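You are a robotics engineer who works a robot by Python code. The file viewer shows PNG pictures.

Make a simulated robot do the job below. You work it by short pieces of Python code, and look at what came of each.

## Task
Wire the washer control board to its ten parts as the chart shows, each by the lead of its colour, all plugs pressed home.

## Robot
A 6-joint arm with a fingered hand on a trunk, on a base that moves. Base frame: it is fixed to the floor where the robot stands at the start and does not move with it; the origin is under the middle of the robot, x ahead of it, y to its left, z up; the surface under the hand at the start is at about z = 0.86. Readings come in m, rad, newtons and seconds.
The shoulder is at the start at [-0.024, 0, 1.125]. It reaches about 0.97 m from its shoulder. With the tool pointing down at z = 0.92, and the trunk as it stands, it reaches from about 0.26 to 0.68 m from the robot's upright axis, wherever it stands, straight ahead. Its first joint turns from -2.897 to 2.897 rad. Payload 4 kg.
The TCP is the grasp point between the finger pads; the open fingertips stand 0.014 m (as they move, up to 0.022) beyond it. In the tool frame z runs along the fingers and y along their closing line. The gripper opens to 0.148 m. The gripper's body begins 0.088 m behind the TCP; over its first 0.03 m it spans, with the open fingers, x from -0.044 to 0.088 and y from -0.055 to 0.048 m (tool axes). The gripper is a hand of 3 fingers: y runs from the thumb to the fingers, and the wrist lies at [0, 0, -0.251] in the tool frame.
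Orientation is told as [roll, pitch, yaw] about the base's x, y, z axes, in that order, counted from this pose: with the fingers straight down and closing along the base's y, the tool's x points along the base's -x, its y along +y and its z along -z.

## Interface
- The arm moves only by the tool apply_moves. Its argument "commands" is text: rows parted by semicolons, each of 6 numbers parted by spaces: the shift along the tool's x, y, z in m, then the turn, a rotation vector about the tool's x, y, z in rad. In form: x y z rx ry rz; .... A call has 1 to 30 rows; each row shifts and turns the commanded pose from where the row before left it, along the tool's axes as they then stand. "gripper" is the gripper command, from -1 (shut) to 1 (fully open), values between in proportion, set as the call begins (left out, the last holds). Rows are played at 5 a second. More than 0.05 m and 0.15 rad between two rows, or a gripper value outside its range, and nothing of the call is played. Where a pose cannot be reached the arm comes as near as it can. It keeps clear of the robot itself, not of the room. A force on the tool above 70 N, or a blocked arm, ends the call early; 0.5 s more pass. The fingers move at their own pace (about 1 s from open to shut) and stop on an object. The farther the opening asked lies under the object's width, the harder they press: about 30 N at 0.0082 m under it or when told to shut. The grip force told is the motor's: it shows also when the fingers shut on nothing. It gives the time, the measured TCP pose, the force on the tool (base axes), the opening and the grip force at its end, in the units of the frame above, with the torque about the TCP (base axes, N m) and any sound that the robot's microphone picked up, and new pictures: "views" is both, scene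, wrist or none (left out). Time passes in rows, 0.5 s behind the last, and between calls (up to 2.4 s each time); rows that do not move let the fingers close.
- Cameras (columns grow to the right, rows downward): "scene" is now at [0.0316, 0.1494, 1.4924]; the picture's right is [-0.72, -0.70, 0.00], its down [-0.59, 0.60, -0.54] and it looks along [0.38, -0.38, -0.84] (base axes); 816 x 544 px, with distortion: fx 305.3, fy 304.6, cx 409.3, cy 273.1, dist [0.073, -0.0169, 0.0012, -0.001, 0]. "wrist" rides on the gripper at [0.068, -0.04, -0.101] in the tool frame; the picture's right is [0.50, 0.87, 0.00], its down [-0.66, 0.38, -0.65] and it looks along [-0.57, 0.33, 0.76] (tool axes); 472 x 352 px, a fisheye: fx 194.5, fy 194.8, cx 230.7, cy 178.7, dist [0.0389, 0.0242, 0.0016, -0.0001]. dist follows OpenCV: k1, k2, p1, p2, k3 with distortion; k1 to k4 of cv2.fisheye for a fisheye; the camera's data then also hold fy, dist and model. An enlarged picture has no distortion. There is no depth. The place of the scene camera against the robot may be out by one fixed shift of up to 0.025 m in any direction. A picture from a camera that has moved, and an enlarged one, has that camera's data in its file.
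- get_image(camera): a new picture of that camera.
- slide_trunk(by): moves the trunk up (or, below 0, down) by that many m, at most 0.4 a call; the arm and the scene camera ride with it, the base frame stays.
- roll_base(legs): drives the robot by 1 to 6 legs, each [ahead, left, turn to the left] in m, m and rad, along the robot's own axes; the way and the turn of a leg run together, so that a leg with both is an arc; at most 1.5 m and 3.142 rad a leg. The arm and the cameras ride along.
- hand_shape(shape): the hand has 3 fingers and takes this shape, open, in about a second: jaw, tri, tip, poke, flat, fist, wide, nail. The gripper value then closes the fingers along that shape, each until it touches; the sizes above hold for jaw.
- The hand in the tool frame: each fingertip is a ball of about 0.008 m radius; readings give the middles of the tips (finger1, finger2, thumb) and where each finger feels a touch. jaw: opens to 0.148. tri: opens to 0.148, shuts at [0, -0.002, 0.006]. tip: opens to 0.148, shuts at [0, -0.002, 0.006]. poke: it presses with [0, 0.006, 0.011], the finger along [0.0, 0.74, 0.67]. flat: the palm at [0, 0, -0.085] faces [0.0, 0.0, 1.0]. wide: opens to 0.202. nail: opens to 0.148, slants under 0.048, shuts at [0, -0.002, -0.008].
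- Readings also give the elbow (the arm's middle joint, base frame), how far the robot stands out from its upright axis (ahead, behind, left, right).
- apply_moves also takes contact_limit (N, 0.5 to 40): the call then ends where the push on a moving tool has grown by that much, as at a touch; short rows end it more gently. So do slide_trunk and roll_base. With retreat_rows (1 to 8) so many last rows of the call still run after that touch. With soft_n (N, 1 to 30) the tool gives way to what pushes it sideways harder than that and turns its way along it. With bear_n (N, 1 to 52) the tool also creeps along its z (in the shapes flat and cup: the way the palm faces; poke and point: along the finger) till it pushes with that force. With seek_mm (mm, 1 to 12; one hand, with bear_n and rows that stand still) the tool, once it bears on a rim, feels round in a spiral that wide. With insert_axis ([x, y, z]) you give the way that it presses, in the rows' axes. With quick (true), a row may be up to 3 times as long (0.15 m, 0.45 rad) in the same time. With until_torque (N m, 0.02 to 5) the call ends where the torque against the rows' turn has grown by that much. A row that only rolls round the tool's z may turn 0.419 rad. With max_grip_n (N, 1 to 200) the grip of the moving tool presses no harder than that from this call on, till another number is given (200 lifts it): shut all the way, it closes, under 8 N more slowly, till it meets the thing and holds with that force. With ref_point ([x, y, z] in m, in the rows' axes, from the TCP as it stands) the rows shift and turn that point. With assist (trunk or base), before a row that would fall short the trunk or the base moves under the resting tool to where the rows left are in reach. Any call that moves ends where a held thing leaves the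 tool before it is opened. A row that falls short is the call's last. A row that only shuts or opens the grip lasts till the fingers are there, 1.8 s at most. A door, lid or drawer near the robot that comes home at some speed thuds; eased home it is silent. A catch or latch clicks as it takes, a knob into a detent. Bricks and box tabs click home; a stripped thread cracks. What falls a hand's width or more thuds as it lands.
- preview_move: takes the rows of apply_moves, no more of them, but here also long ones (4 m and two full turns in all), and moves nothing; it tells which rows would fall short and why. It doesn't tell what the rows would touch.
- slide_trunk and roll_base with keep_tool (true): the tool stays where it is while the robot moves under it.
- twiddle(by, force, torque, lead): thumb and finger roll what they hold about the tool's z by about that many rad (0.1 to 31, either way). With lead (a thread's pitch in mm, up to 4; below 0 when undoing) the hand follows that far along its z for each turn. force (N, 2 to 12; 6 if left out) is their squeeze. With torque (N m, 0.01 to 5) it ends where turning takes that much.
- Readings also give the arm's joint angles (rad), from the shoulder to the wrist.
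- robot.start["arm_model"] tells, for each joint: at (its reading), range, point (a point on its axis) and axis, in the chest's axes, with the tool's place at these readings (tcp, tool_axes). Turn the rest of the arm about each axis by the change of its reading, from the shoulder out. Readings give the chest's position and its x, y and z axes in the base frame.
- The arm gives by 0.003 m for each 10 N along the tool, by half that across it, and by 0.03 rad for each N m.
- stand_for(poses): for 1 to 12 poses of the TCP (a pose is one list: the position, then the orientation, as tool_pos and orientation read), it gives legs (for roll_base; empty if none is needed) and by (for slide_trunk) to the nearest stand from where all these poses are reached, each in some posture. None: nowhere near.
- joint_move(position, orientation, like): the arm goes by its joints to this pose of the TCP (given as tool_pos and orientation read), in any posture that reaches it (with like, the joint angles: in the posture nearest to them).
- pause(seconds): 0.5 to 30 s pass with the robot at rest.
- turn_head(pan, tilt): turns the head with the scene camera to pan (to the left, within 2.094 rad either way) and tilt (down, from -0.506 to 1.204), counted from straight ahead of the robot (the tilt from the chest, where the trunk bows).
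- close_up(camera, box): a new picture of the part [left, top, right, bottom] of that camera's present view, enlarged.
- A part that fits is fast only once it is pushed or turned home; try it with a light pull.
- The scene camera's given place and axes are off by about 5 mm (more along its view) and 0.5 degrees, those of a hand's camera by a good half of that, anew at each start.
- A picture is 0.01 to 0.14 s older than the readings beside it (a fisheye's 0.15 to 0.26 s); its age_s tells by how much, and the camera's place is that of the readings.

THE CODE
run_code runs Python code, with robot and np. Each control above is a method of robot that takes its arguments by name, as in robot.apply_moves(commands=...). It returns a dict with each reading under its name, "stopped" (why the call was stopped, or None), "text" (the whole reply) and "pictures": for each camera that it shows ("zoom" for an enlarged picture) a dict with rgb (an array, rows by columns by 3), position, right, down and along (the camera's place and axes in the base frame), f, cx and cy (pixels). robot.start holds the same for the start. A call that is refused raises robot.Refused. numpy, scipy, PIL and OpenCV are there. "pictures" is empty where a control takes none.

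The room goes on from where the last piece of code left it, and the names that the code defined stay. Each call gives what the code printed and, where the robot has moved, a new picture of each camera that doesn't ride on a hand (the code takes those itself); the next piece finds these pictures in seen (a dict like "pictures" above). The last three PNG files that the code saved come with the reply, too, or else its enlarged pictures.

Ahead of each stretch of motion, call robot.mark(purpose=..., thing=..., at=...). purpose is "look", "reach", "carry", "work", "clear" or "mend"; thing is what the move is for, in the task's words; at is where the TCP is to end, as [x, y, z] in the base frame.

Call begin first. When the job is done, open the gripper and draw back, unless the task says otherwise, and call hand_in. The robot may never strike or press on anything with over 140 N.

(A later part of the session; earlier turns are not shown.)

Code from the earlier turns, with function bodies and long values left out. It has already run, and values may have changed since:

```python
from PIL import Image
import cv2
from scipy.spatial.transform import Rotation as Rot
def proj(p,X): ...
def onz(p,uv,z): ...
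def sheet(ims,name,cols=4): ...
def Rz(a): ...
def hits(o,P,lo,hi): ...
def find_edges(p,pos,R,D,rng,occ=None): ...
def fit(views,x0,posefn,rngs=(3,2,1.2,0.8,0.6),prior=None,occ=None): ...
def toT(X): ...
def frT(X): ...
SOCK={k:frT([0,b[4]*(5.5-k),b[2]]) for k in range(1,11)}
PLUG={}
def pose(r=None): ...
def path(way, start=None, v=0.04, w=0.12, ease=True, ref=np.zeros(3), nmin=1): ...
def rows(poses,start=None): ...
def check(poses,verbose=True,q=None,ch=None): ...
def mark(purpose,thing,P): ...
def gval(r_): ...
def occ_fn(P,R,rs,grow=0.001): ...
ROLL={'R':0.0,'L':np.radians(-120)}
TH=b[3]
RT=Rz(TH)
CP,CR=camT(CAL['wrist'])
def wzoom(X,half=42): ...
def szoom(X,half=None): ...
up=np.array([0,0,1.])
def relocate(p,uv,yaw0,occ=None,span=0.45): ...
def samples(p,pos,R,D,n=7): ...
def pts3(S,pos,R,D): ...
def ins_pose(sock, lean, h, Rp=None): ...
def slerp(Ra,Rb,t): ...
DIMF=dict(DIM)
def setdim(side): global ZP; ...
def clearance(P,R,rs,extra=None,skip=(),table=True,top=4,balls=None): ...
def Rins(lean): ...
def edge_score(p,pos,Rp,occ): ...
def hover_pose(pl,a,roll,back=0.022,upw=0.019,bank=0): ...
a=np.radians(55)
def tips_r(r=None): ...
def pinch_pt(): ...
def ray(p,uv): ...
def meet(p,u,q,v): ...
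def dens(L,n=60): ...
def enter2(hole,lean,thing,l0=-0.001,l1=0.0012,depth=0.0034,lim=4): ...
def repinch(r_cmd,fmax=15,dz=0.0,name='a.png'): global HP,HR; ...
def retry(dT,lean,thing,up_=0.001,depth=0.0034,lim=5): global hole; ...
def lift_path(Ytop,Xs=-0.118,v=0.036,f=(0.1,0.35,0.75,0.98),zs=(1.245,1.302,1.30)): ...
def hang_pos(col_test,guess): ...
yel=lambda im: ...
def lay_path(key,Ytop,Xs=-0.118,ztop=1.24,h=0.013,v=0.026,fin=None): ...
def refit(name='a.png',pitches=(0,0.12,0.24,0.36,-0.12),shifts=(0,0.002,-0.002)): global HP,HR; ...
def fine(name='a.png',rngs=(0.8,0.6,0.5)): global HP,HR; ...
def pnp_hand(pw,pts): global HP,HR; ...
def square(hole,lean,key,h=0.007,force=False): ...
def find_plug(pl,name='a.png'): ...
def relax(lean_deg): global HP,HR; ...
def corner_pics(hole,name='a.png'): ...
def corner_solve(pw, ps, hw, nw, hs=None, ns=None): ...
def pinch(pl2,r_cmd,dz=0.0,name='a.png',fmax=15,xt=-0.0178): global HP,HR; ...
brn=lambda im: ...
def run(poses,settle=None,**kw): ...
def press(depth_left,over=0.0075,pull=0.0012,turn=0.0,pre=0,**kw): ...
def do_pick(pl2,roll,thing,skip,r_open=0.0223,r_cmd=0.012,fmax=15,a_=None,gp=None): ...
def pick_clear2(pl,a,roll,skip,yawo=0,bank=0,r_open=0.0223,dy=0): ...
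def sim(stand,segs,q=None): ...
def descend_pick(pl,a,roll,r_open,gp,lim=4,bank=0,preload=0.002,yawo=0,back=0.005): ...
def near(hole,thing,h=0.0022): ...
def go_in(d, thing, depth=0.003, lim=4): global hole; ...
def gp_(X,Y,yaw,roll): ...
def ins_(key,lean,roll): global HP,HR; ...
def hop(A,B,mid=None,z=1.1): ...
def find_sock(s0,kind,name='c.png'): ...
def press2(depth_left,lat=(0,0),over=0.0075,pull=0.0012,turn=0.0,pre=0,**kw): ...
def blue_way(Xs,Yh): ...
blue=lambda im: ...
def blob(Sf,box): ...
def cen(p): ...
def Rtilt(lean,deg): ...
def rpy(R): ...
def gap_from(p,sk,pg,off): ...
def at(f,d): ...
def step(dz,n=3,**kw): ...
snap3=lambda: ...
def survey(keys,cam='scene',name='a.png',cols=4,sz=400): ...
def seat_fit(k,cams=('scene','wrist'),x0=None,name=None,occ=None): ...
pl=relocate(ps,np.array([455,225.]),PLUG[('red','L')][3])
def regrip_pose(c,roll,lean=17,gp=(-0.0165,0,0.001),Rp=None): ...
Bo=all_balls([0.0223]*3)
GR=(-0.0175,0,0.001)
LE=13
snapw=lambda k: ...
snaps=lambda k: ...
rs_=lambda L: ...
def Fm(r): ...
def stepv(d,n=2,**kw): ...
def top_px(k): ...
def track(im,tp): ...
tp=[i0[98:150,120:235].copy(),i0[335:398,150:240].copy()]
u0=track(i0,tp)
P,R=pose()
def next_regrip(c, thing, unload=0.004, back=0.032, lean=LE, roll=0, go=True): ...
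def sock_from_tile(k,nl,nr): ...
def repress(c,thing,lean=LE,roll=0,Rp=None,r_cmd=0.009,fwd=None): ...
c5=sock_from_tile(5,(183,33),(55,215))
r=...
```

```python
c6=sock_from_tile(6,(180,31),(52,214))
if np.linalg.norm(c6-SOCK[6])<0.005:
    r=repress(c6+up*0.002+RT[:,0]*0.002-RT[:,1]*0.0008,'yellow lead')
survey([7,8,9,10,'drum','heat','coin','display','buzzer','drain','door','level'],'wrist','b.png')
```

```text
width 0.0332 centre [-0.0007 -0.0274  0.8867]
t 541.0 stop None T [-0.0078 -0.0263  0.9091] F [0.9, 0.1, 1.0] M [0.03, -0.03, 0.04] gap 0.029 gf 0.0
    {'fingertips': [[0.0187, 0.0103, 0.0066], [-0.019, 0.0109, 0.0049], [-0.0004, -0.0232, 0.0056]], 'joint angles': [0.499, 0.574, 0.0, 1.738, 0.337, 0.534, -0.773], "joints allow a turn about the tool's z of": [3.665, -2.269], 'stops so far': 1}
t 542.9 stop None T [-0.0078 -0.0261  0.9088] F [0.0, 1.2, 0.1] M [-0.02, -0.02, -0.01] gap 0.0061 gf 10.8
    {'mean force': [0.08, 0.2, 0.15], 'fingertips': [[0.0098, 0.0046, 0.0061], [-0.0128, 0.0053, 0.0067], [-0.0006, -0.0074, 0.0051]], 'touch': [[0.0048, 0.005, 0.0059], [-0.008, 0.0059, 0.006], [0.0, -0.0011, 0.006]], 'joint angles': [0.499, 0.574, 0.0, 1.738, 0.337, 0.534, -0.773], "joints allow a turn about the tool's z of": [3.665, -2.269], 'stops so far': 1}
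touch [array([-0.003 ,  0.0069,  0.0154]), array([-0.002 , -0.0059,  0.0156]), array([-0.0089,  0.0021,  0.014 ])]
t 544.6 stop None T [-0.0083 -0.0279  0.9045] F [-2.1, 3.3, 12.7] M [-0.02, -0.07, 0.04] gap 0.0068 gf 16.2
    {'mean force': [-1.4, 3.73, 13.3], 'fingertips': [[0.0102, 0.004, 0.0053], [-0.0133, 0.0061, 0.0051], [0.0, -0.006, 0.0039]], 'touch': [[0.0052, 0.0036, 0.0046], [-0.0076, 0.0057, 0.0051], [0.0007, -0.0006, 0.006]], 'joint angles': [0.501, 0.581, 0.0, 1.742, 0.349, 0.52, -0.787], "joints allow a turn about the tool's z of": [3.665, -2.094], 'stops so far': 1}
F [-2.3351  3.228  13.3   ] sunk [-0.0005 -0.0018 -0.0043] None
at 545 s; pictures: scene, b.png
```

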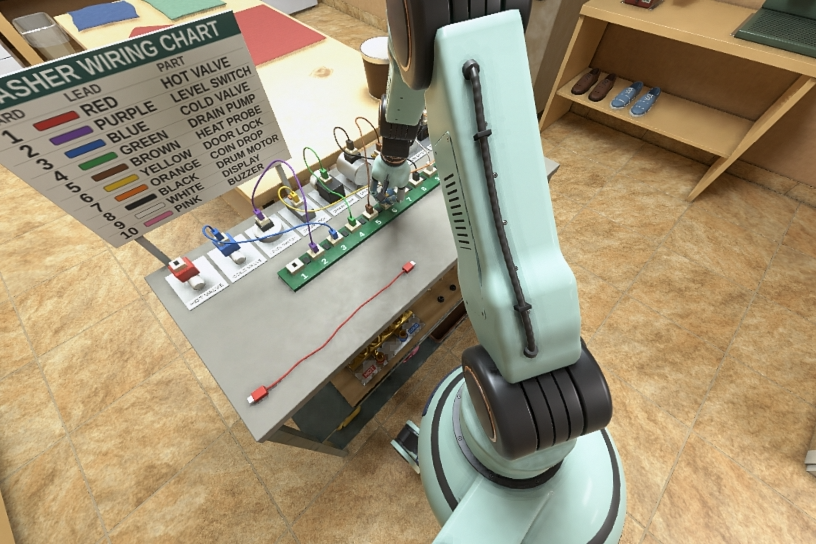

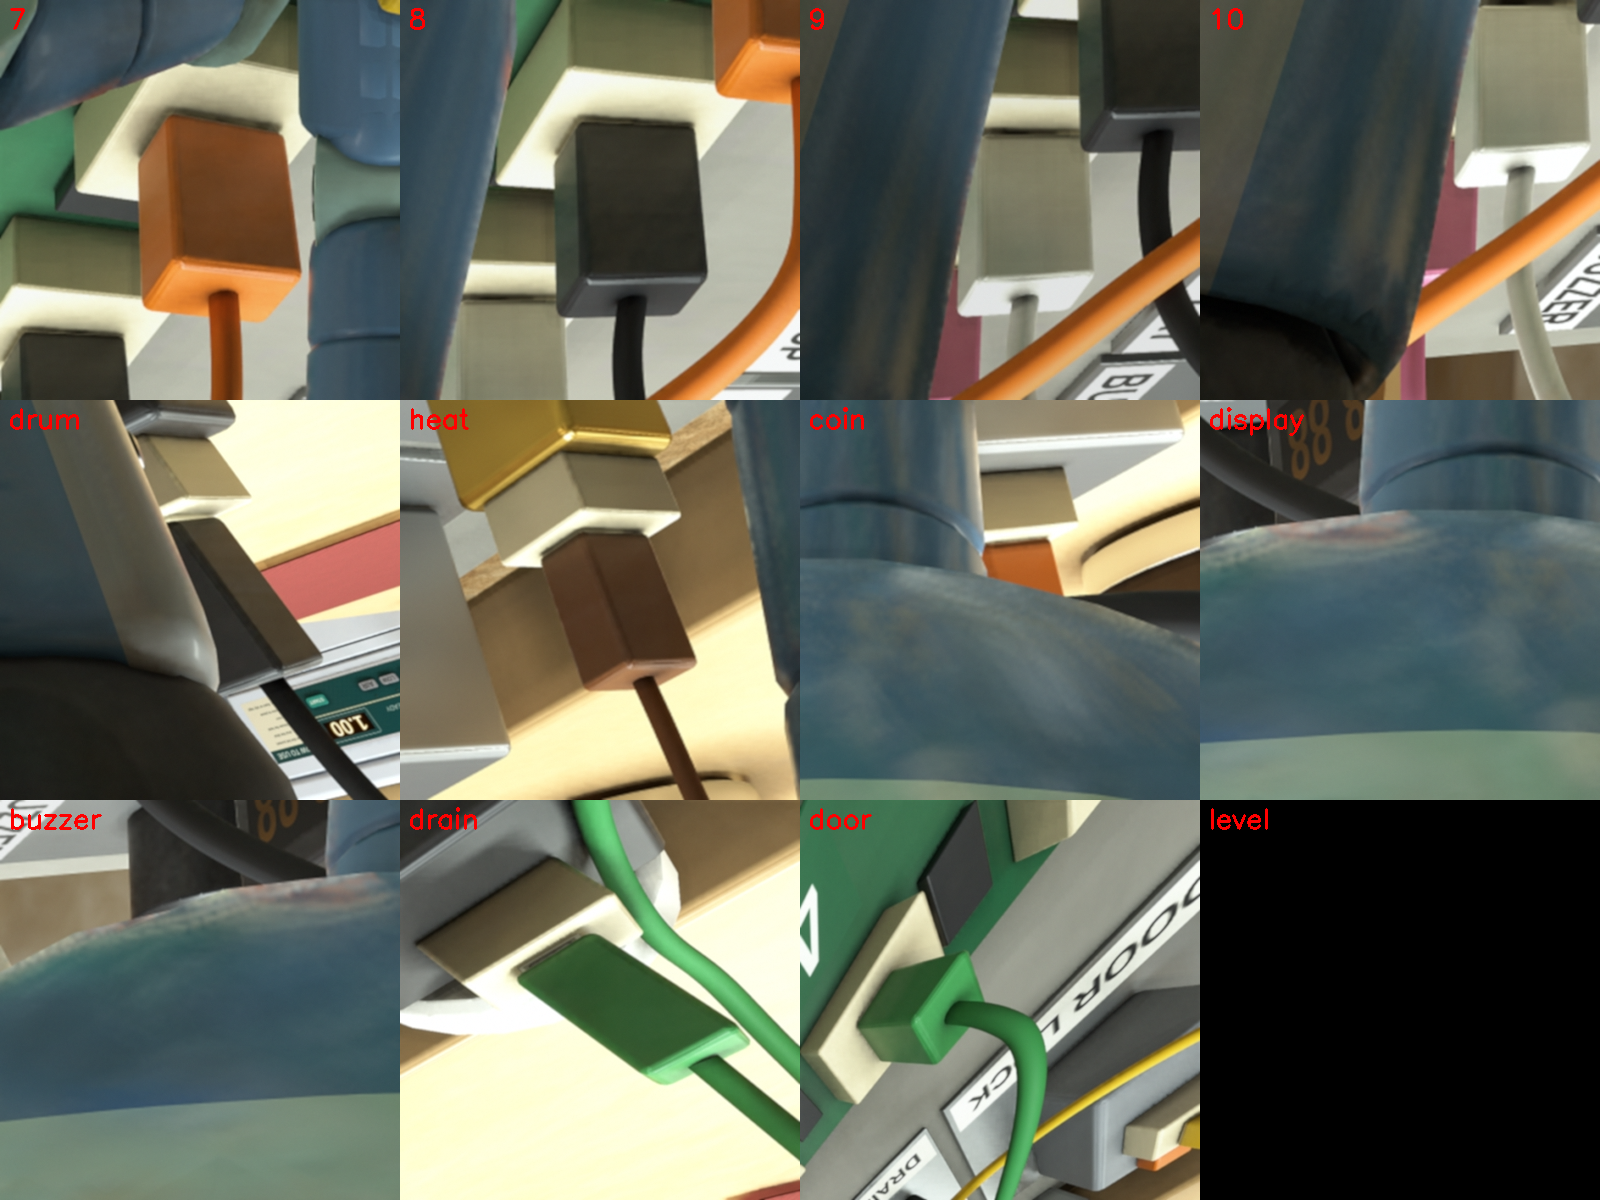

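```python
GAP={}
def gauge(k,cam):
    c0=SOCK[k]; P,R=pose(); hocc=occ_fn(P,R,tips_r(),0.0015); Rs=Rins(1)
    if cam=='scene': p=szoom(c0+up*0.008,10)
    else: p=wzoom(c0+up*0.008,max(8,0.03/np.linalg.norm(c0-P-R@CP)*195))
    Ds={'L':0.012,'W':0.028 if isinstance(k,int) else 0.026,'T':0.034 if isinstance(k,int) else 0.024,'Ln':1e-5,'Wn':1e-5,'Tn':1e-5,'rb':0.0009,'rn':0}
    Dp=dict(DIMF,Ln=1e-5,Wn=1e-5,Tn=1e-5)
    v=c0-p['position']; px=p['f']/np.linalg.norm(v)*1e-3; v/=np.linalg.norm(v); e1=np.cross(v,up); e1/=np.linalg.norm(e1); e2=np.cross(e1,v)
    def score(pos,Rp,D,occ):
        S_,q,nn,w=find_edges(p,pos,Rp,D,0.5,occ)
        if not S_: return 0
        d=abs(((proj(p,pts3(S_,pos,Rp,D))-q)*nn).sum(1))/px; return float((w*px*(d<0.25)).sum())
    best=None
    for a1 in (0,-0.003,0.003):
        for a2 in (0,-0.003,0.003):
            cc=c0+e1*a1+e2*a2
            def socc(p_,X,cc=cc):
                o=Rs.T@(p_['position']-cc); L_=(X-cc)@Rs
                return hocc(p_,X)|hits(o,L_,np.array([-0.028,-0.011,-0.0085]),np.array([0,0.011,0.0085]))|(X[:,2]<cc[2]-0.0105)
            f=lambda x,i=0:(c0+e1*x[0]+e2*x[1]-up*0.012,Rs,Ds)
            try: x,e=fit([p],[a1,a2],f,rngs=(2.5,1.5,0.8,0.5),occ=socc)
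            except Exception: continue
            s=score(*f(x),socc)
            if best is None or s>best[0]: best=(s,x)
    ss,xs=best; c=c0+e1*xs[0]+e2*xs[1]; best=None
    g=lambda x,i=0:(c+RT@np.array([x[1],x[2],x[0]]),Rot.from_rotvec(RT@x[3:6]).as_matrix()@Rs,Dp)
    def pocc(p_,X): return hocc(p_,X)
    for g0 in (0.0005,0.002,0.0035):
        try: x,e=fit([p],np.r_[g0,np.zeros(5)],g,rngs=(1.5,1.0,0.7,0.5),occ=pocc,prior=lambda x:np.r_[x[1:3]/0.0004*0.3,x[3:5]/0.08*0.3,x[5]/0.04*0.3])
        except Exception: continue
        s=score(*g(x),pocc)
        if best is None or s>best[0]: best=(s,x)
    sp,x=best; el=np.degrees(np.arcsin(-v[2]))
    im=cv2.resize(p['rgb'],None,fx=2,fy=2,interpolation=cv2.INTER_CUBIC)
    for (pos,Rp,D),col in (((c-up*0.012,Rs,Ds),(255,0,0)),(g(x),(0,255,255))):
        for u in proj(p,pts3(samples(p,pos,Rp,D,8),pos,Rp,D)): cv2.circle(im,(int(u[0]*2+0.5),int(u[1]*2+0.5)),2,col,-1)
    u=(proj(p,c+up*0.008)[0]*2).astype(int); hh=int(min(0.027*1000*px*2,min(im.shape[:2])//2)); u=np.clip(u,hh,np.array(im.shape[1::-1])-hh)
    im=np.ascontiguousarray(cv2.resize(im[u[1]-hh:u[1]+hh,u[0]-hh:u[0]+hh],(400,400),interpolation=cv2.INTER_AREA)); cv2.putText(im,'%s %.1f'%(k,x[0]*1000),(8,28),0,0.9,(255,0,0),2)
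    print(k,cam,'el %.0f gap %.2f'%(el,x[0]*1000),'lat',(x[1:3]*1000).round(1),'tilt',np.degrees(x[3:]).round(1),'scores %.0f %.0f'%(ss,sp)); GAP.setdefault(k,[]).append((cam,round(el),round(x[0]*1000,2),round(ss),round(sp)))
    return im
def gauges(L,name='a.png',cols=4):
    ims=[]
    for k,cam in L:
        try: ims.append(gauge(k,cam))
        except Exception as e: print(k,cam,'failed',e)
    while len(ims)%cols: ims.append(np.zeros((400,400,3),np.uint8))
    Image.fromarray(np.vstack([np.hstack(ims[i:i+cols]) for i in range(0,len(ims),cols)])).save(name)
gauges([(2,'scene'),(3,'scene'),(4,'scene'),(5,'scene'),(7,'wrist'),(8,'wrist'),(9,'wrist'),('heat','wrist'),('drain','wrist'),('cold','scene'),('level','scene'),('door','scene'),('drain','scene'),('drum','scene'),('heat','scene'),(8,'scene')])
```

```text
2 scene el 50 gap -1.24 lat [-0.   0.1] tilt [ 1.2  4.8 -0.2] scores 26 36
3 scene el 49 gap -1.34 lat [-0.1 -0. ] tilt [-0.1  4.6 -1.4] scores 26 39
4 scene el 47 gap -0.64 lat [0.  0.2] tilt [1.8 3.7 0.7] scores 26 41
5 scene el 46 gap -0.75 lat [0.  0.2] tilt [ 2.1  4.1 -1.1] scores 25 42
7 wrist el 36 gap 1.10 lat [ 0.1 -0.1] tilt [ 1.3 -1.4  2.6] scores 11 40
8 wrist el 28 gap 1.68 lat [ 0.1 -0. ] tilt [0.2 3.3 0.3] scores 9 12
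9 wrist el 23 gap 4.02 lat [0. 0.] tilt [-0.1  0.8 -0.1] scores 3 2
heat wrist el 17 gap 1.95 lat [-4.6  3. ] tilt [-2.4  0.8 -3.4] scores 26 35
drain wrist el 17 gap 1.79 lat [-5.7 -0. ] tilt [-1.   0.2  1.8] scores 29 34
cold scene el 41 gap -0.37 lat [0.  0.2] tilt [-1.7  0.4 -0.8] scores 20 26
level scene el 41 gap 0.44 lat [0.  0.1] tilt [-1.   2.9  0.7] scores 36 34
door scene el 41 gap 1.14 lat [0.1 0.4] tilt [-2.  -0.1 -2.1] scores 33 41
drain scene el 38 gap 1.29 lat [0.  0.1] tilt [-0.2  3.7  0.4] scores 25 36
drum scene el 35 gap 1.61 lat [ 0.1 -0. ] tilt [-2.8  1.5 -0.5] scores 21 37
heat scene el 35 gap 0.36 lat [0.  0.2] tilt [ 2.6  1.6 -2.7] scores 15 25
8 scene el 40 gap -0.52 lat [-0.1 -0. ] tilt [ 2.7  4.7 -0.7] scores 19 38
at 545 s; pictures: a.png
```

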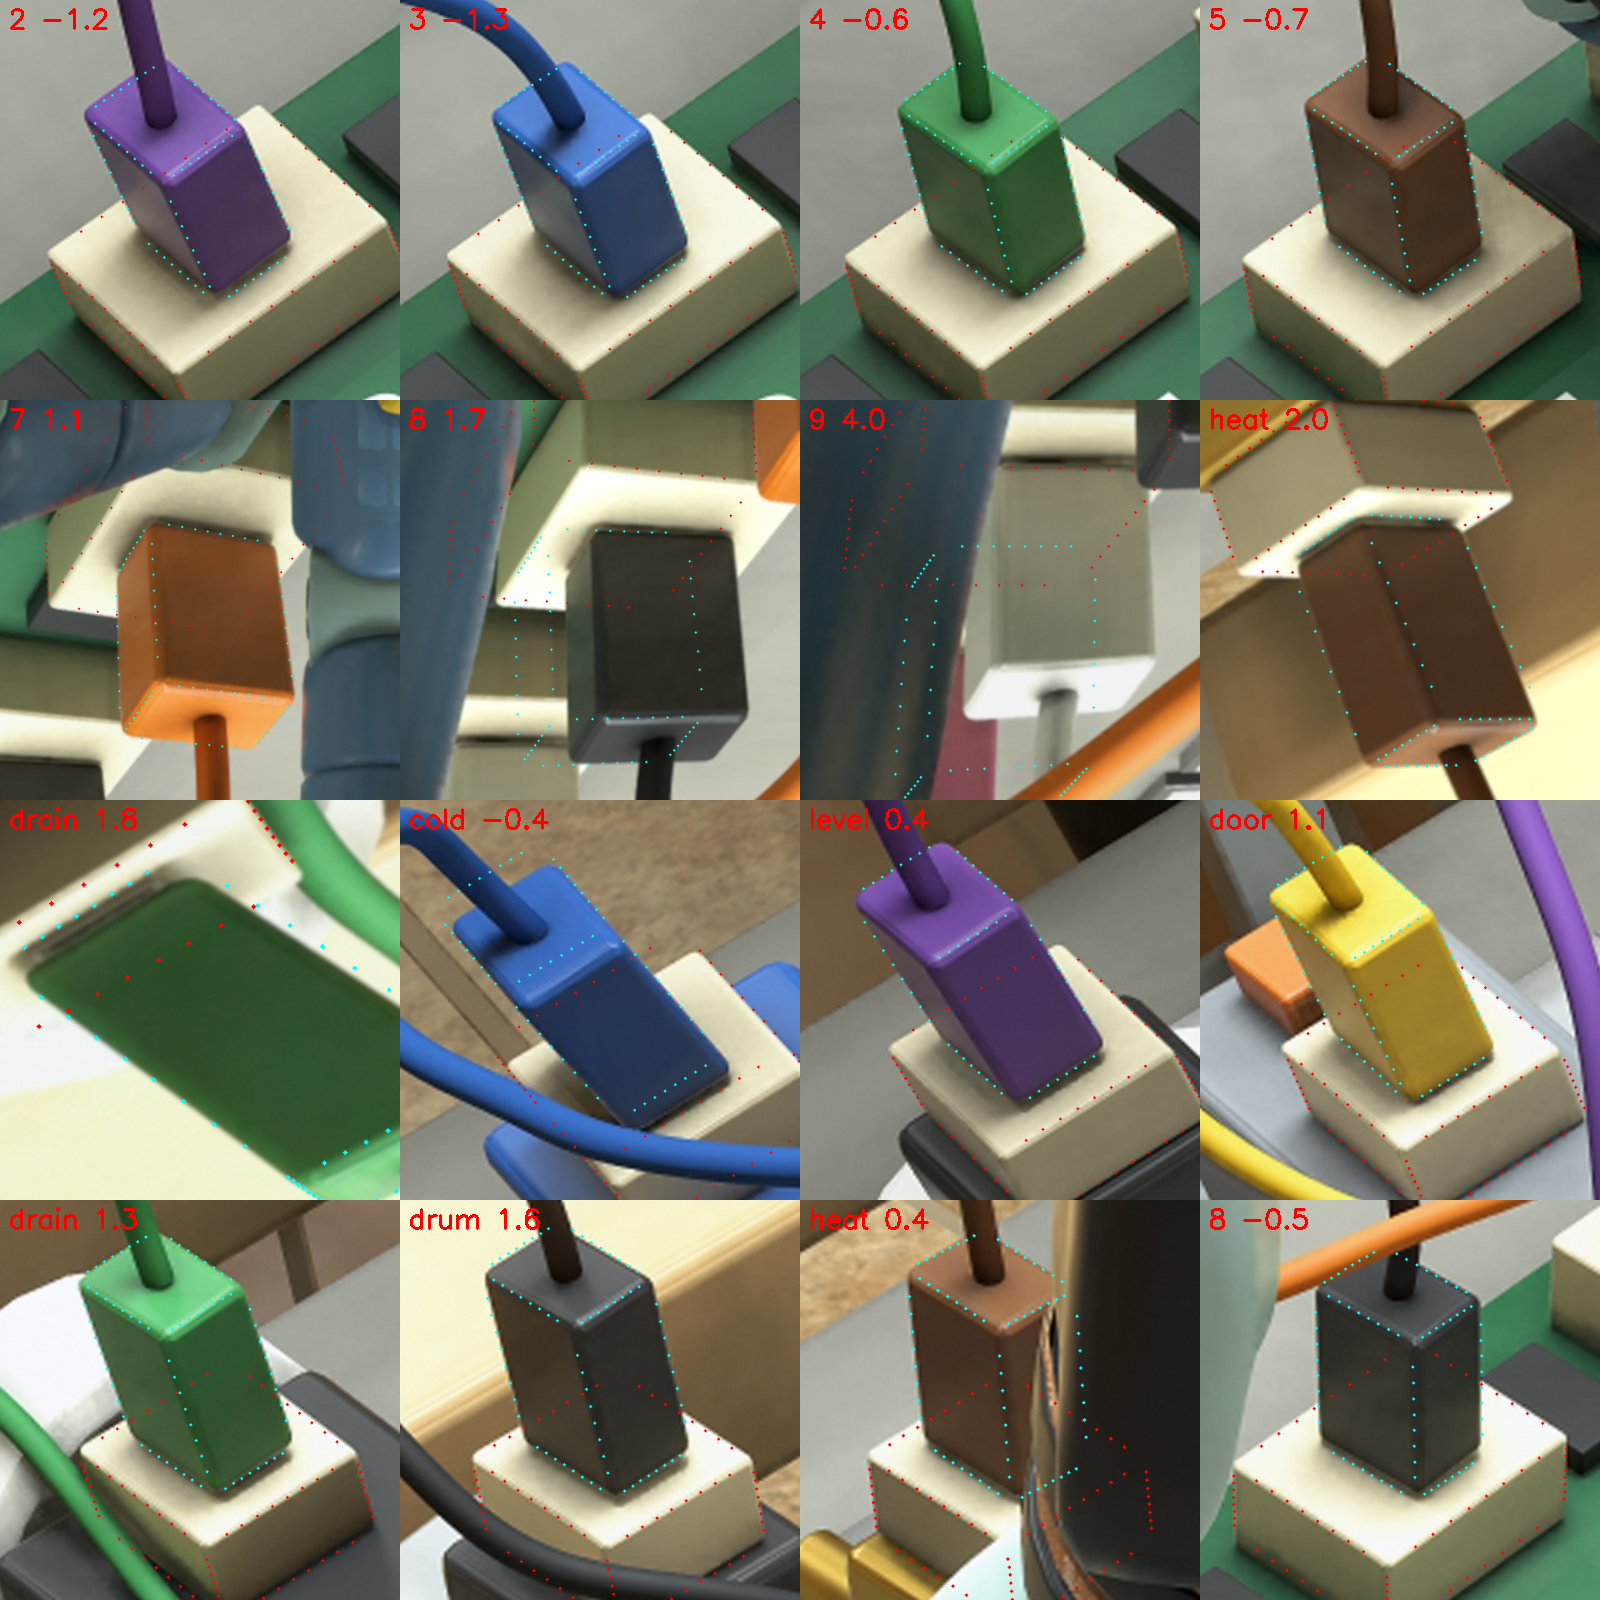

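```python
setdim(False); pl=PLUG[('red','L')]=pl if abs(toT(pl[:3])[1]-0.497)<0.01 else PLUG[('red','L')]
ps=szoom(pl[:3],30); pl=relocate(ps,proj(ps,pl[:3]-Rz(pl[3])[:,0]*0.012+up*0.0062)[0],pl[3]); print(toT(pl[:3]),(pl[3]-TH+np.pi)%(2*np.pi)-np.pi,edge_score(ps,pl[:3],Rz(pl[3]),None))
Ph,Rh=hover_pose(pl,a,ROLL['L']); P,R=pose(); X=RT[:,0]
pp=[(P+up*0.0025,R),(P+up*0.005,R),(P+up*0.005,R)]; w0=pp[-1]; Pm=w0[0]-up*0.002
pp+=path([(Pm-X*0.014+up*0.010,R),(Pm-X*0.04+up*0.025,R),(frT((-0.10,0.06,0.975)),slerp(R,Rh,0.2)),(frT((-0.145,0.27,0.99)),slerp(R,Rh,0.65)),(Ph+up*0.032-Rz(pl[3])[:,0]*0.02+X*0.005,Rh),(Ph,Rh)],start=w0,v=0.033)
Q,e=check(pp); setdim(False); cl=min(clearance(P_,R_,None,top=1,balls=Bo)[0] for P_,R_ in pp[5:]); print(cl)
r=robot.preview_move(commands='; '.join(rows(pp)[:30])); print(r['text'][:100])
if e<0.002 and cl[0]>1.5 and 'would fall short' not in r:
    mark('reach','red lead',Ph); run(pp,gripper=gval(0.0223)); pl2=find_plug(pl)
    survey([2,3,4,5,6,7,8,9,10,'drain','drum','heat','coin','display','buzzer','door'],'scene','b.png')
```

```text
[-0.1897  0.4965  0.8667] 1.4476438157748088 77.81469428881167
n 24 ikerr 0.0000 max dq [0.06 0.08 0.   0.07 0.12 0.04 0.11] end q [-0.1   0.57  0.    2.44  1.8   0.95 -2.1 ] min|q6| 0.52
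(16.3, 'table', 51)
every row is in reach
fingertips at the last pose, as now bent (base frame): [[0.513, 0.217, 0.9], [
t 549.9 stop None T [-0.1898  0.4607  0.8942] F [0.3, -1.1, -0.4] M [0.01, 0.0, 0.03] gap 0.0288 gf 0.1
    {'mean force': [0.07, 0.27, 0.18], 'fingertips': [[0.0188, 0.0119, 0.006], [-0.0201, 0.01, 0.0063], [0.0002, -0.0214, 0.0065]], 'joint angles': [-0.112, 0.585, 0.0, 2.431, 1.806, 0.951, -2.098], "joints allow a turn about the tool's z of": [5.061, -0.873], 'stops so far': 1}
score 48.341111356157555 [ 0.0004 -0.0018  0.    ]
plug moved by [ 0.0004  0.0005 -0.0006] 0.005 fit 0.041 free dz -0.0009 0.044 | T [-0.1889  0.4952  0.8661] yaw 1.447
at 550 s; pictures: scene, a.png, b.png
```

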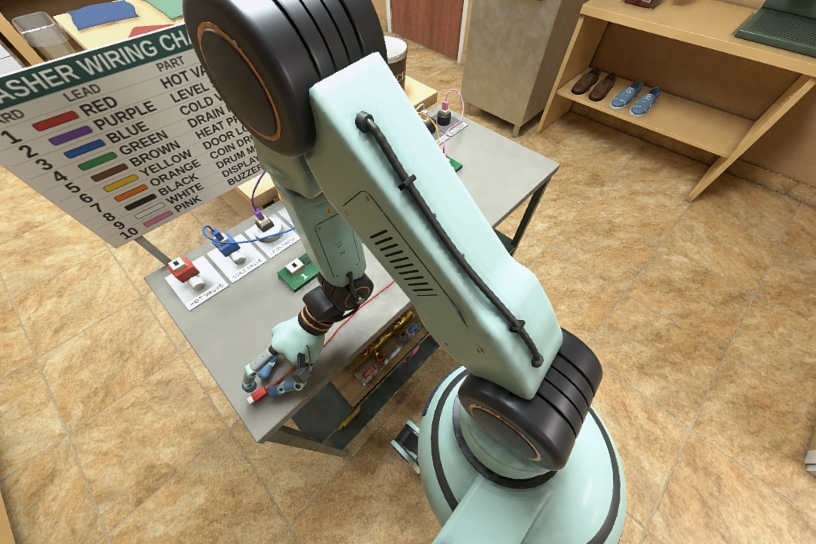

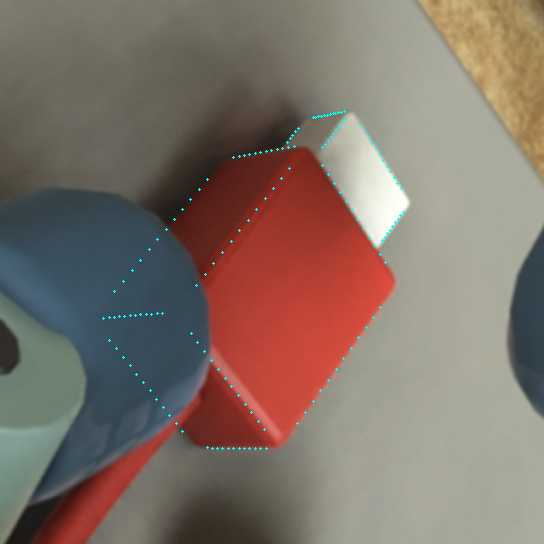

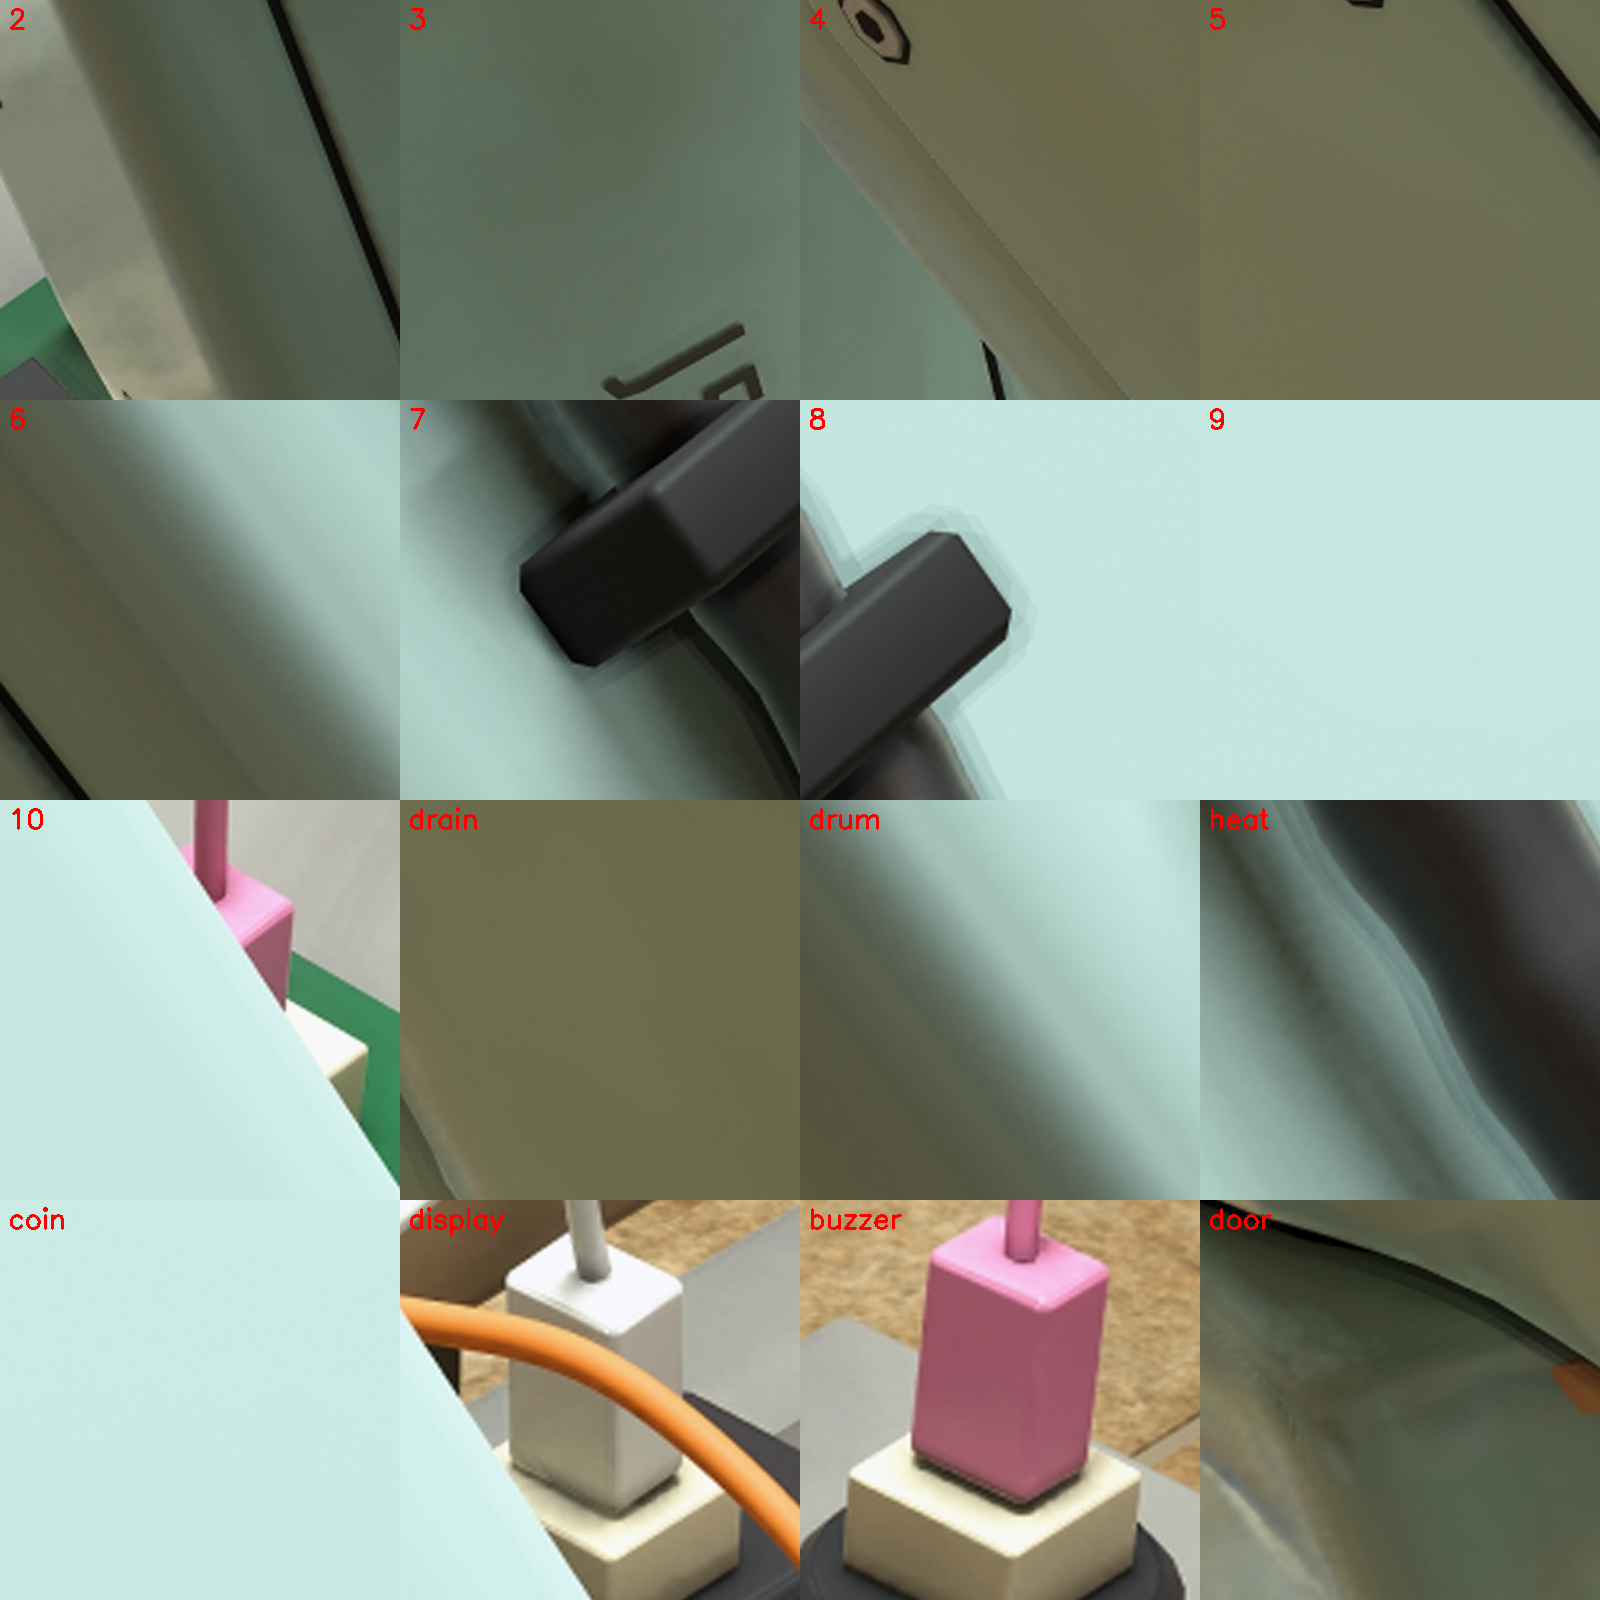

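```python
pl3=do_pick(pl2,ROLL['L'],'red lead',[('red','L')],0.0223,0.012,15)
```

```text
[(139.7, 'board', 81), (171.8, 's1', 81), (np.float64(183.8), 'redR', 0)]
t 552.4 stop None T [-0.1928  0.476   0.8818] F [-1.0, 0.1, 6.2] M [0.07, 0.1, -0.04] gap 0.0271 gf 0.0
    {'fingertips': [[0.0188, 0.0119, 0.006], [-0.0189, 0.0107, 0.0052], [-0.0001, -0.0215, 0.0053]], 'touch': [None, [-0.0268, 0.0098, 0.0109], [-0.0045, -0.0234, 0.0153]], 'joint angles': [-0.168, 0.625, 0.0, 2.419, 1.887, 0.948, -2.142], "joints allow a turn about the tool's z of": [5.061, -0.873], 'a touch in row 8; it went on from row 11': '', 'stops so far': 1}
off target [-0.0018 -0.0024  0.0035] tips z [0.0364, 0.0096, 0.0097]
plug moved by [-0.0008 -0.0011  0.0013] 0.007 fit 0.046 free dz 0.0009 0.035 | T [-0.1897  0.4941  0.8673] yaw 1.454
[[-0.0206 -0.0177  0.0025]
 [-0.0201  0.0196  0.0026]]
t 553.8 stop None T [-0.1915  0.4789  0.8783] F [-0.8, -1.3, 1.3] M [0.02, 0.01, -0.03] gap 0.0175 gf 10.8
    {'mean force': [-0.52, -0.19, 1.79], 'fingertips': [[0.0028, 0.0021, 0.0017], [-0.0129, 0.0096, 0.005], [-0.0005, -0.0161, 0.0052]], 'touch': [[-0.0018, 0.0046, 0.0087], [-0.0102, 0.0042, 0.0046], [-0.0022, -0.0105, 0.0045]], 'joint angles': [-0.173, 0.634, 0.0, 2.416, 1.895, 0.948, -2.147], "joints allow a turn about the tool's z of": [5.061, -0.873], 'stops so far': 1}
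in hand shift [ 0.0001 -0.0001 -0.0002 -0.0043 -0.0007  0.0019] fit 0.030 score 29
   lean 34.2 deg
   tip [-0.0153 -0.0008  0.0134] touch [-0.0115 -0.0052  0.0069]
   tip [-0.0194 -0.0141  0.0024] touch [-0.0194 -0.0081  0.0027]
   tip [-0.0178  0.0144  0.0026] touch [-0.0181  0.0086  0.0036]
[ 0.0012 -0.0003  0.0219]
at 554 s; pictures: scene, b.png, a.png
```

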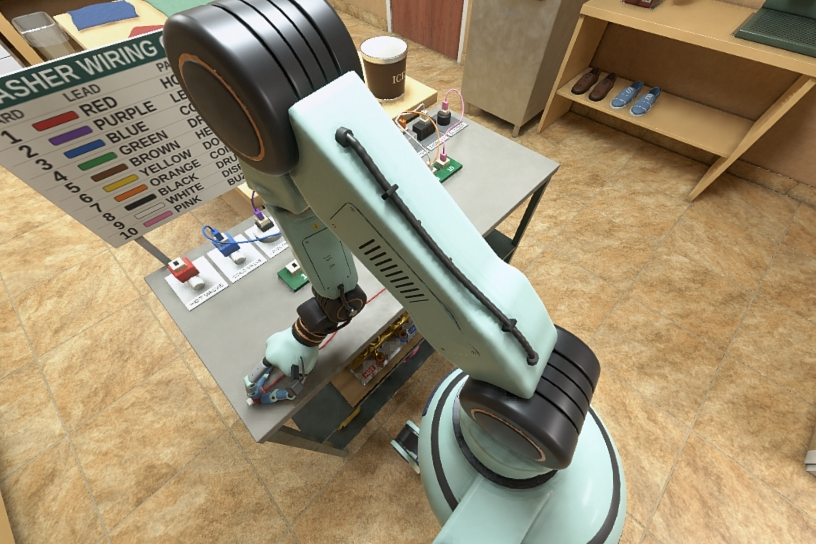

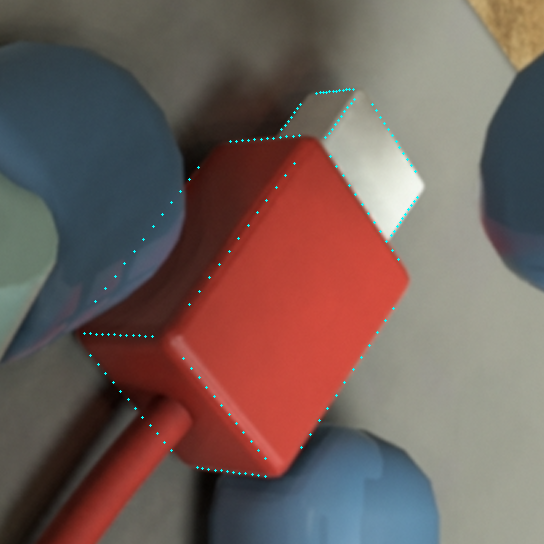

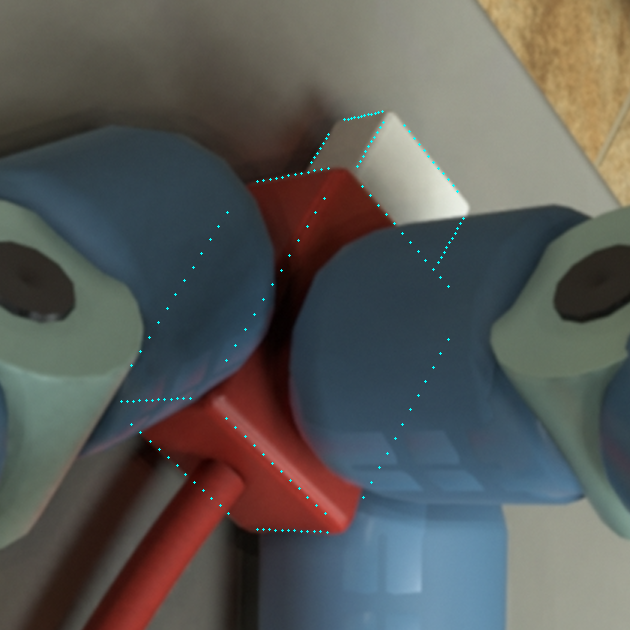

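```python
relax(33)
p1,ok=lift_path(0.0,Xs=-0.125,f=(0.2,0.5,0.85,1.0)); print(ok)
for P_,R_ in p1[::3]: print(toT(P_),'wrist',toT(P_-R_[:,2]*0.251))
```

```text
lean 33.00267976970987
n 22 ikerr 0.0000 max dq [0.07 0.1  0.   0.12 0.14 0.08 0.12] end q [ 0.78  0.19  0.    1.31  0.46  1.75 -1.18] min|q6| 0.92
every row is in reach
fingertips at the last pose, as now bent (base frame): [[0.455, -0.251, 1.272], [0.466, -0.263, 1.265], [0.439, -0.254, 1.262]]
True
[-0.1915  0.4789  0.8906] wrist [-0.2176  0.2751  1.0348]
[-0.1902  0.4378  0.9744] wrist [-0.2162  0.234   1.1187]
[-0.1851  0.38    1.0611] wrist [-0.2111  0.1799  1.2103]
[-0.1767  0.3165  1.1419] wrist [-0.2027  0.1217  1.2981]
[-0.165   0.2439  1.2164] wrist [-0.191   0.0591  1.3842]
[-0.149   0.1604  1.2772] wrist [-0.175  -0.0095  1.4601]
[-0.1283  0.0639  1.3012] wrist [-0.1544 -0.0729  1.51  ]
[-0.125 -0.     1.272] wrist [-0.151  -0.0983  1.5015]
at 554 s; pictures: scene
```

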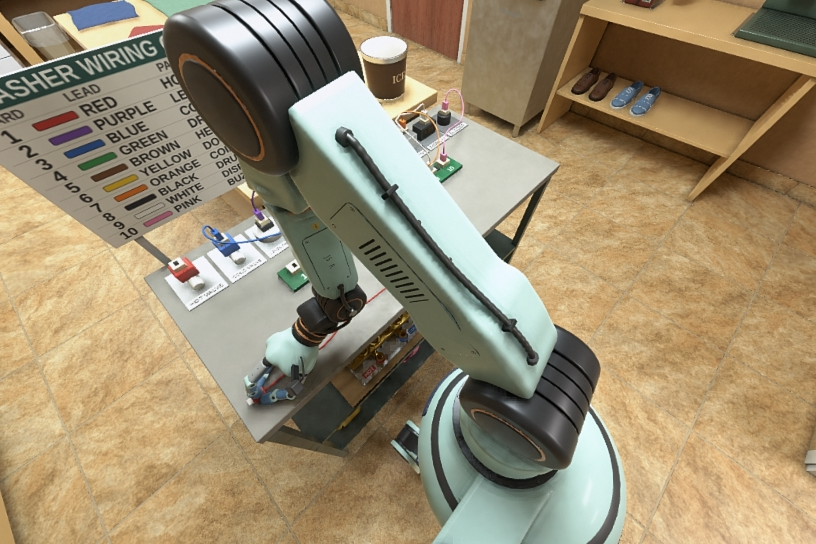

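```python
mark('carry','red lead',ins_pose(SOCK[1],1,-0.009)[0]); run(p1)
red=lambda im:(im[...,0]>130)&(im[...,0]>im[...,1]+70)&(im[...,0]>im[...,2]+70)&(im[...,1]<95)
h_,Sf=hang_pos(red,frT((-0.125,-0.06,0.905))); print(h_)
p2,ok=lay_path(1,0.0,Xs=-0.125,h=0.014); print(ok)
survey([2,3,4,5,6,7,8,9],'scene','b.png')
```

```text
t 559.1 stop None T [-0.1252 -0.001   1.2719] F [-0.3, 0.5, -0.6] M [0.04, 0.01, 0.01] gap 0.0193 gf 6.8
    {'mean force': [-0.26, -0.14, -0.82], 'fingertips': [[0.0039, 0.0024, 0.0017], [-0.0133, 0.0091, 0.0046], [-0.0005, -0.0161, 0.0052]], 'touch': [None, [-0.011, 0.0057, 0.005], [-0.0021, -0.0105, 0.0044]], 'joint angles': [0.782, 0.199, 0.0, 1.302, 0.457, 1.756, -1.187], "joints allow a turn about the tool's z of": [4.189, -1.745], 'stops so far': 1}
[-0.1163 -0.1237  0.905 ]
n 22 ikerr 0.0000 max dq [0.09 0.08 0.   0.1  0.1  0.1  0.15] end q [-0.37  0.65  0.    1.62 -0.7   1.06  0.39] min|q6| 0.88
path clear (29.1, 's1', 25) seat [(6.1, 's1', 25), (20.4, 'board', 25), (29.8, 'c1', 77)]
  wrist [-0.0092  0.4179  1.139 ] cam [-0.0687  0.3772  0.9869] maxX fingers 0.048 low 0.916 tilt 33.0
every row is in reach
fingertips at the last pose, as now bent (base frame): [[0.652, -0.012, 0.923], [0.66, -0.028, 0.929], [0.634, -0.02, 0.927]]
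True
at 564 s; pictures: scene, b.png
```

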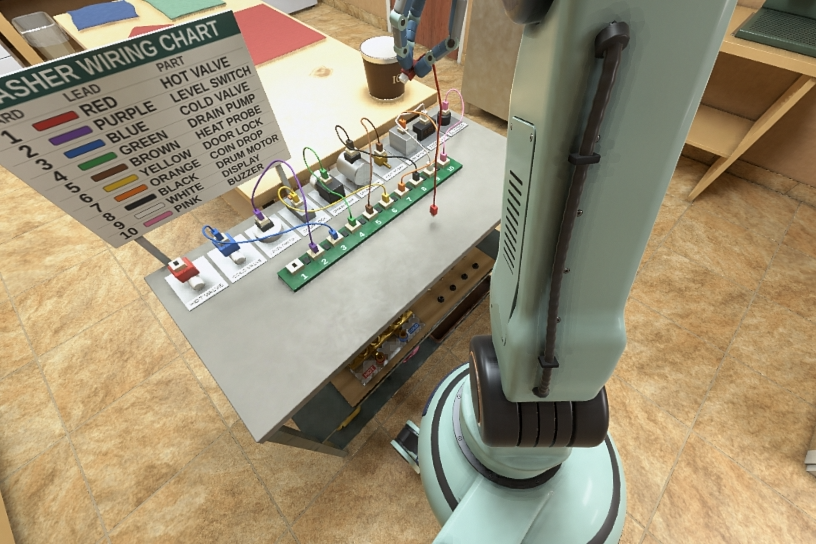

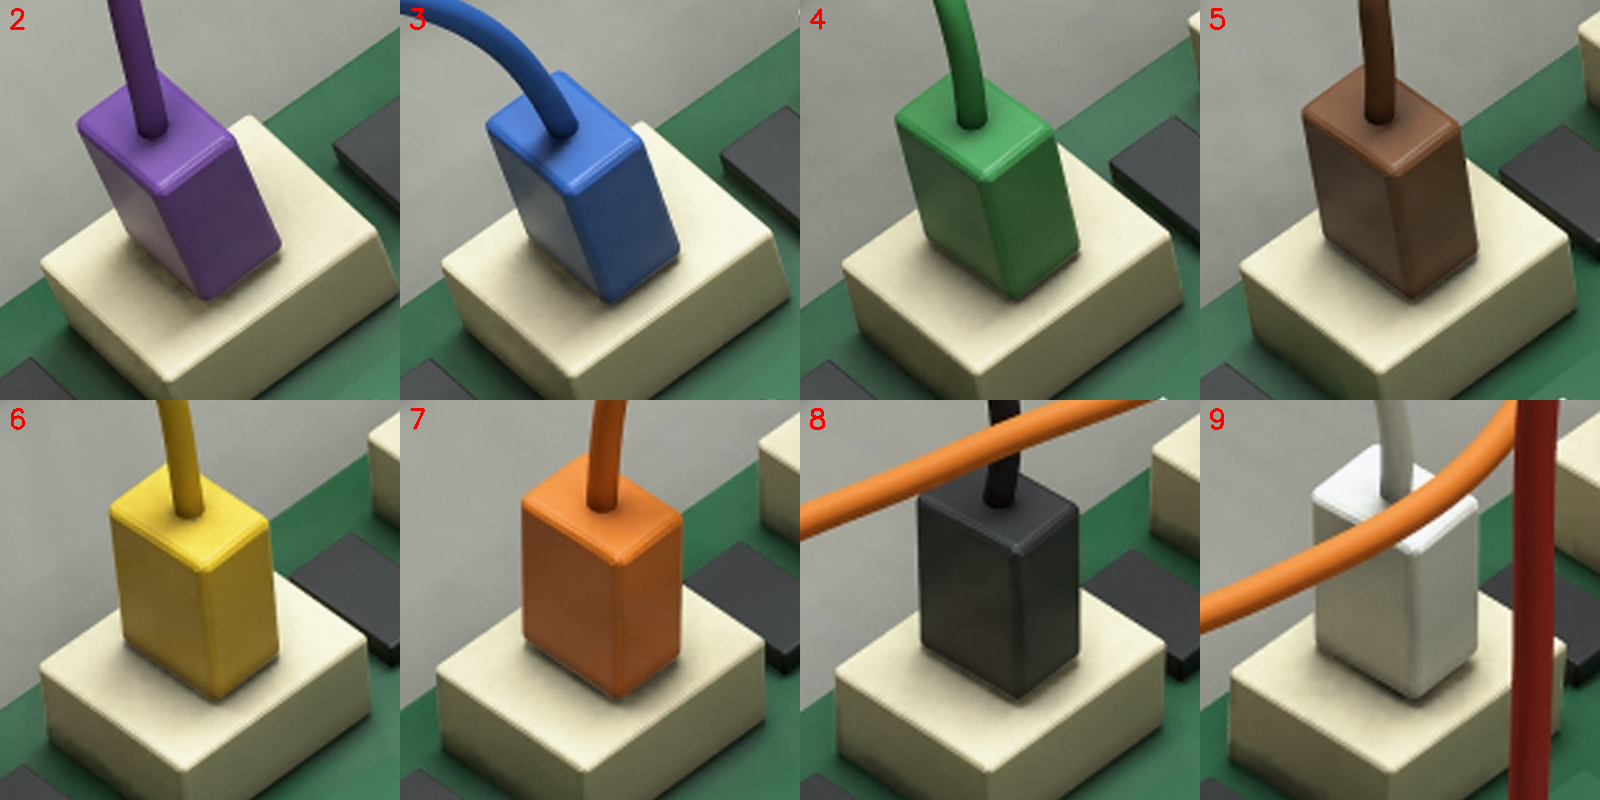

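```python
h_,Sf=hang_pos(red,frT((-0.125,-0.08,0.905))); print(h_)
run(p2)
refit(pitches=(0,0.12,-0.12),shifts=(0,)); hole=find_sock(SOCK[1],'board')
P,R=pose(); Pi,Ri=ins_pose(hole,1,0.0075); print('turn',Rot.from_matrix(Ri@R.T).as_rotvec()@RT)
```

```text
None
t 569.1 stop None T [0.0012 0.2811 0.9292] F [0.5, -0.6, 0.4] M [0.03, -0.02, 0.01] gap 0.0158 gf 10.4
    {'mean force': [-0.2, -0.16, -0.02], 'fingertips': [[0.0022, 0.0013, 0.001], [-0.0106, 0.0112, 0.0053], [-0.0004, -0.0152, 0.0049]], 'touch': [[-0.0018, 0.0036, 0.0088], [-0.0106, 0.0071, 0.0038], [-0.0018, -0.0104, 0.0052]], 'joint angles': [-0.368, 0.658, 0.0, 1.606, -0.689, 1.07, 0.389], "joints allow a turn about the tool's z of": [2.618, -3.316], 'stops so far': 1}
in hand shift [ 0.     -0.0001 -0.0001 -0.     -0.0022 -0.0002] fit 0.022 score 34
   lean 32.2 deg
   tip [-0.017  -0.0001  0.0138] touch [-0.012  -0.004   0.0073]
   tip [-0.0181 -0.0142  0.0048] touch [-0.0201 -0.0104  0.0042]
   tip [-0.0179  0.0141  0.0042] touch [-0.0175  0.0091  0.0045]
socket shift [ 0.0001 -0.0003  0.    ] yaw 0.004 fit 0.010 | free [ 0.     -0.0001  0.0002] 0.009 [8 8 8 8] | nose-hole [ 0.0026 -0.0019  0.0143]
turn [ 0.0128 -0.015  -0.0206]
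at 569 s; pictures: scene, a.png, c.png
```

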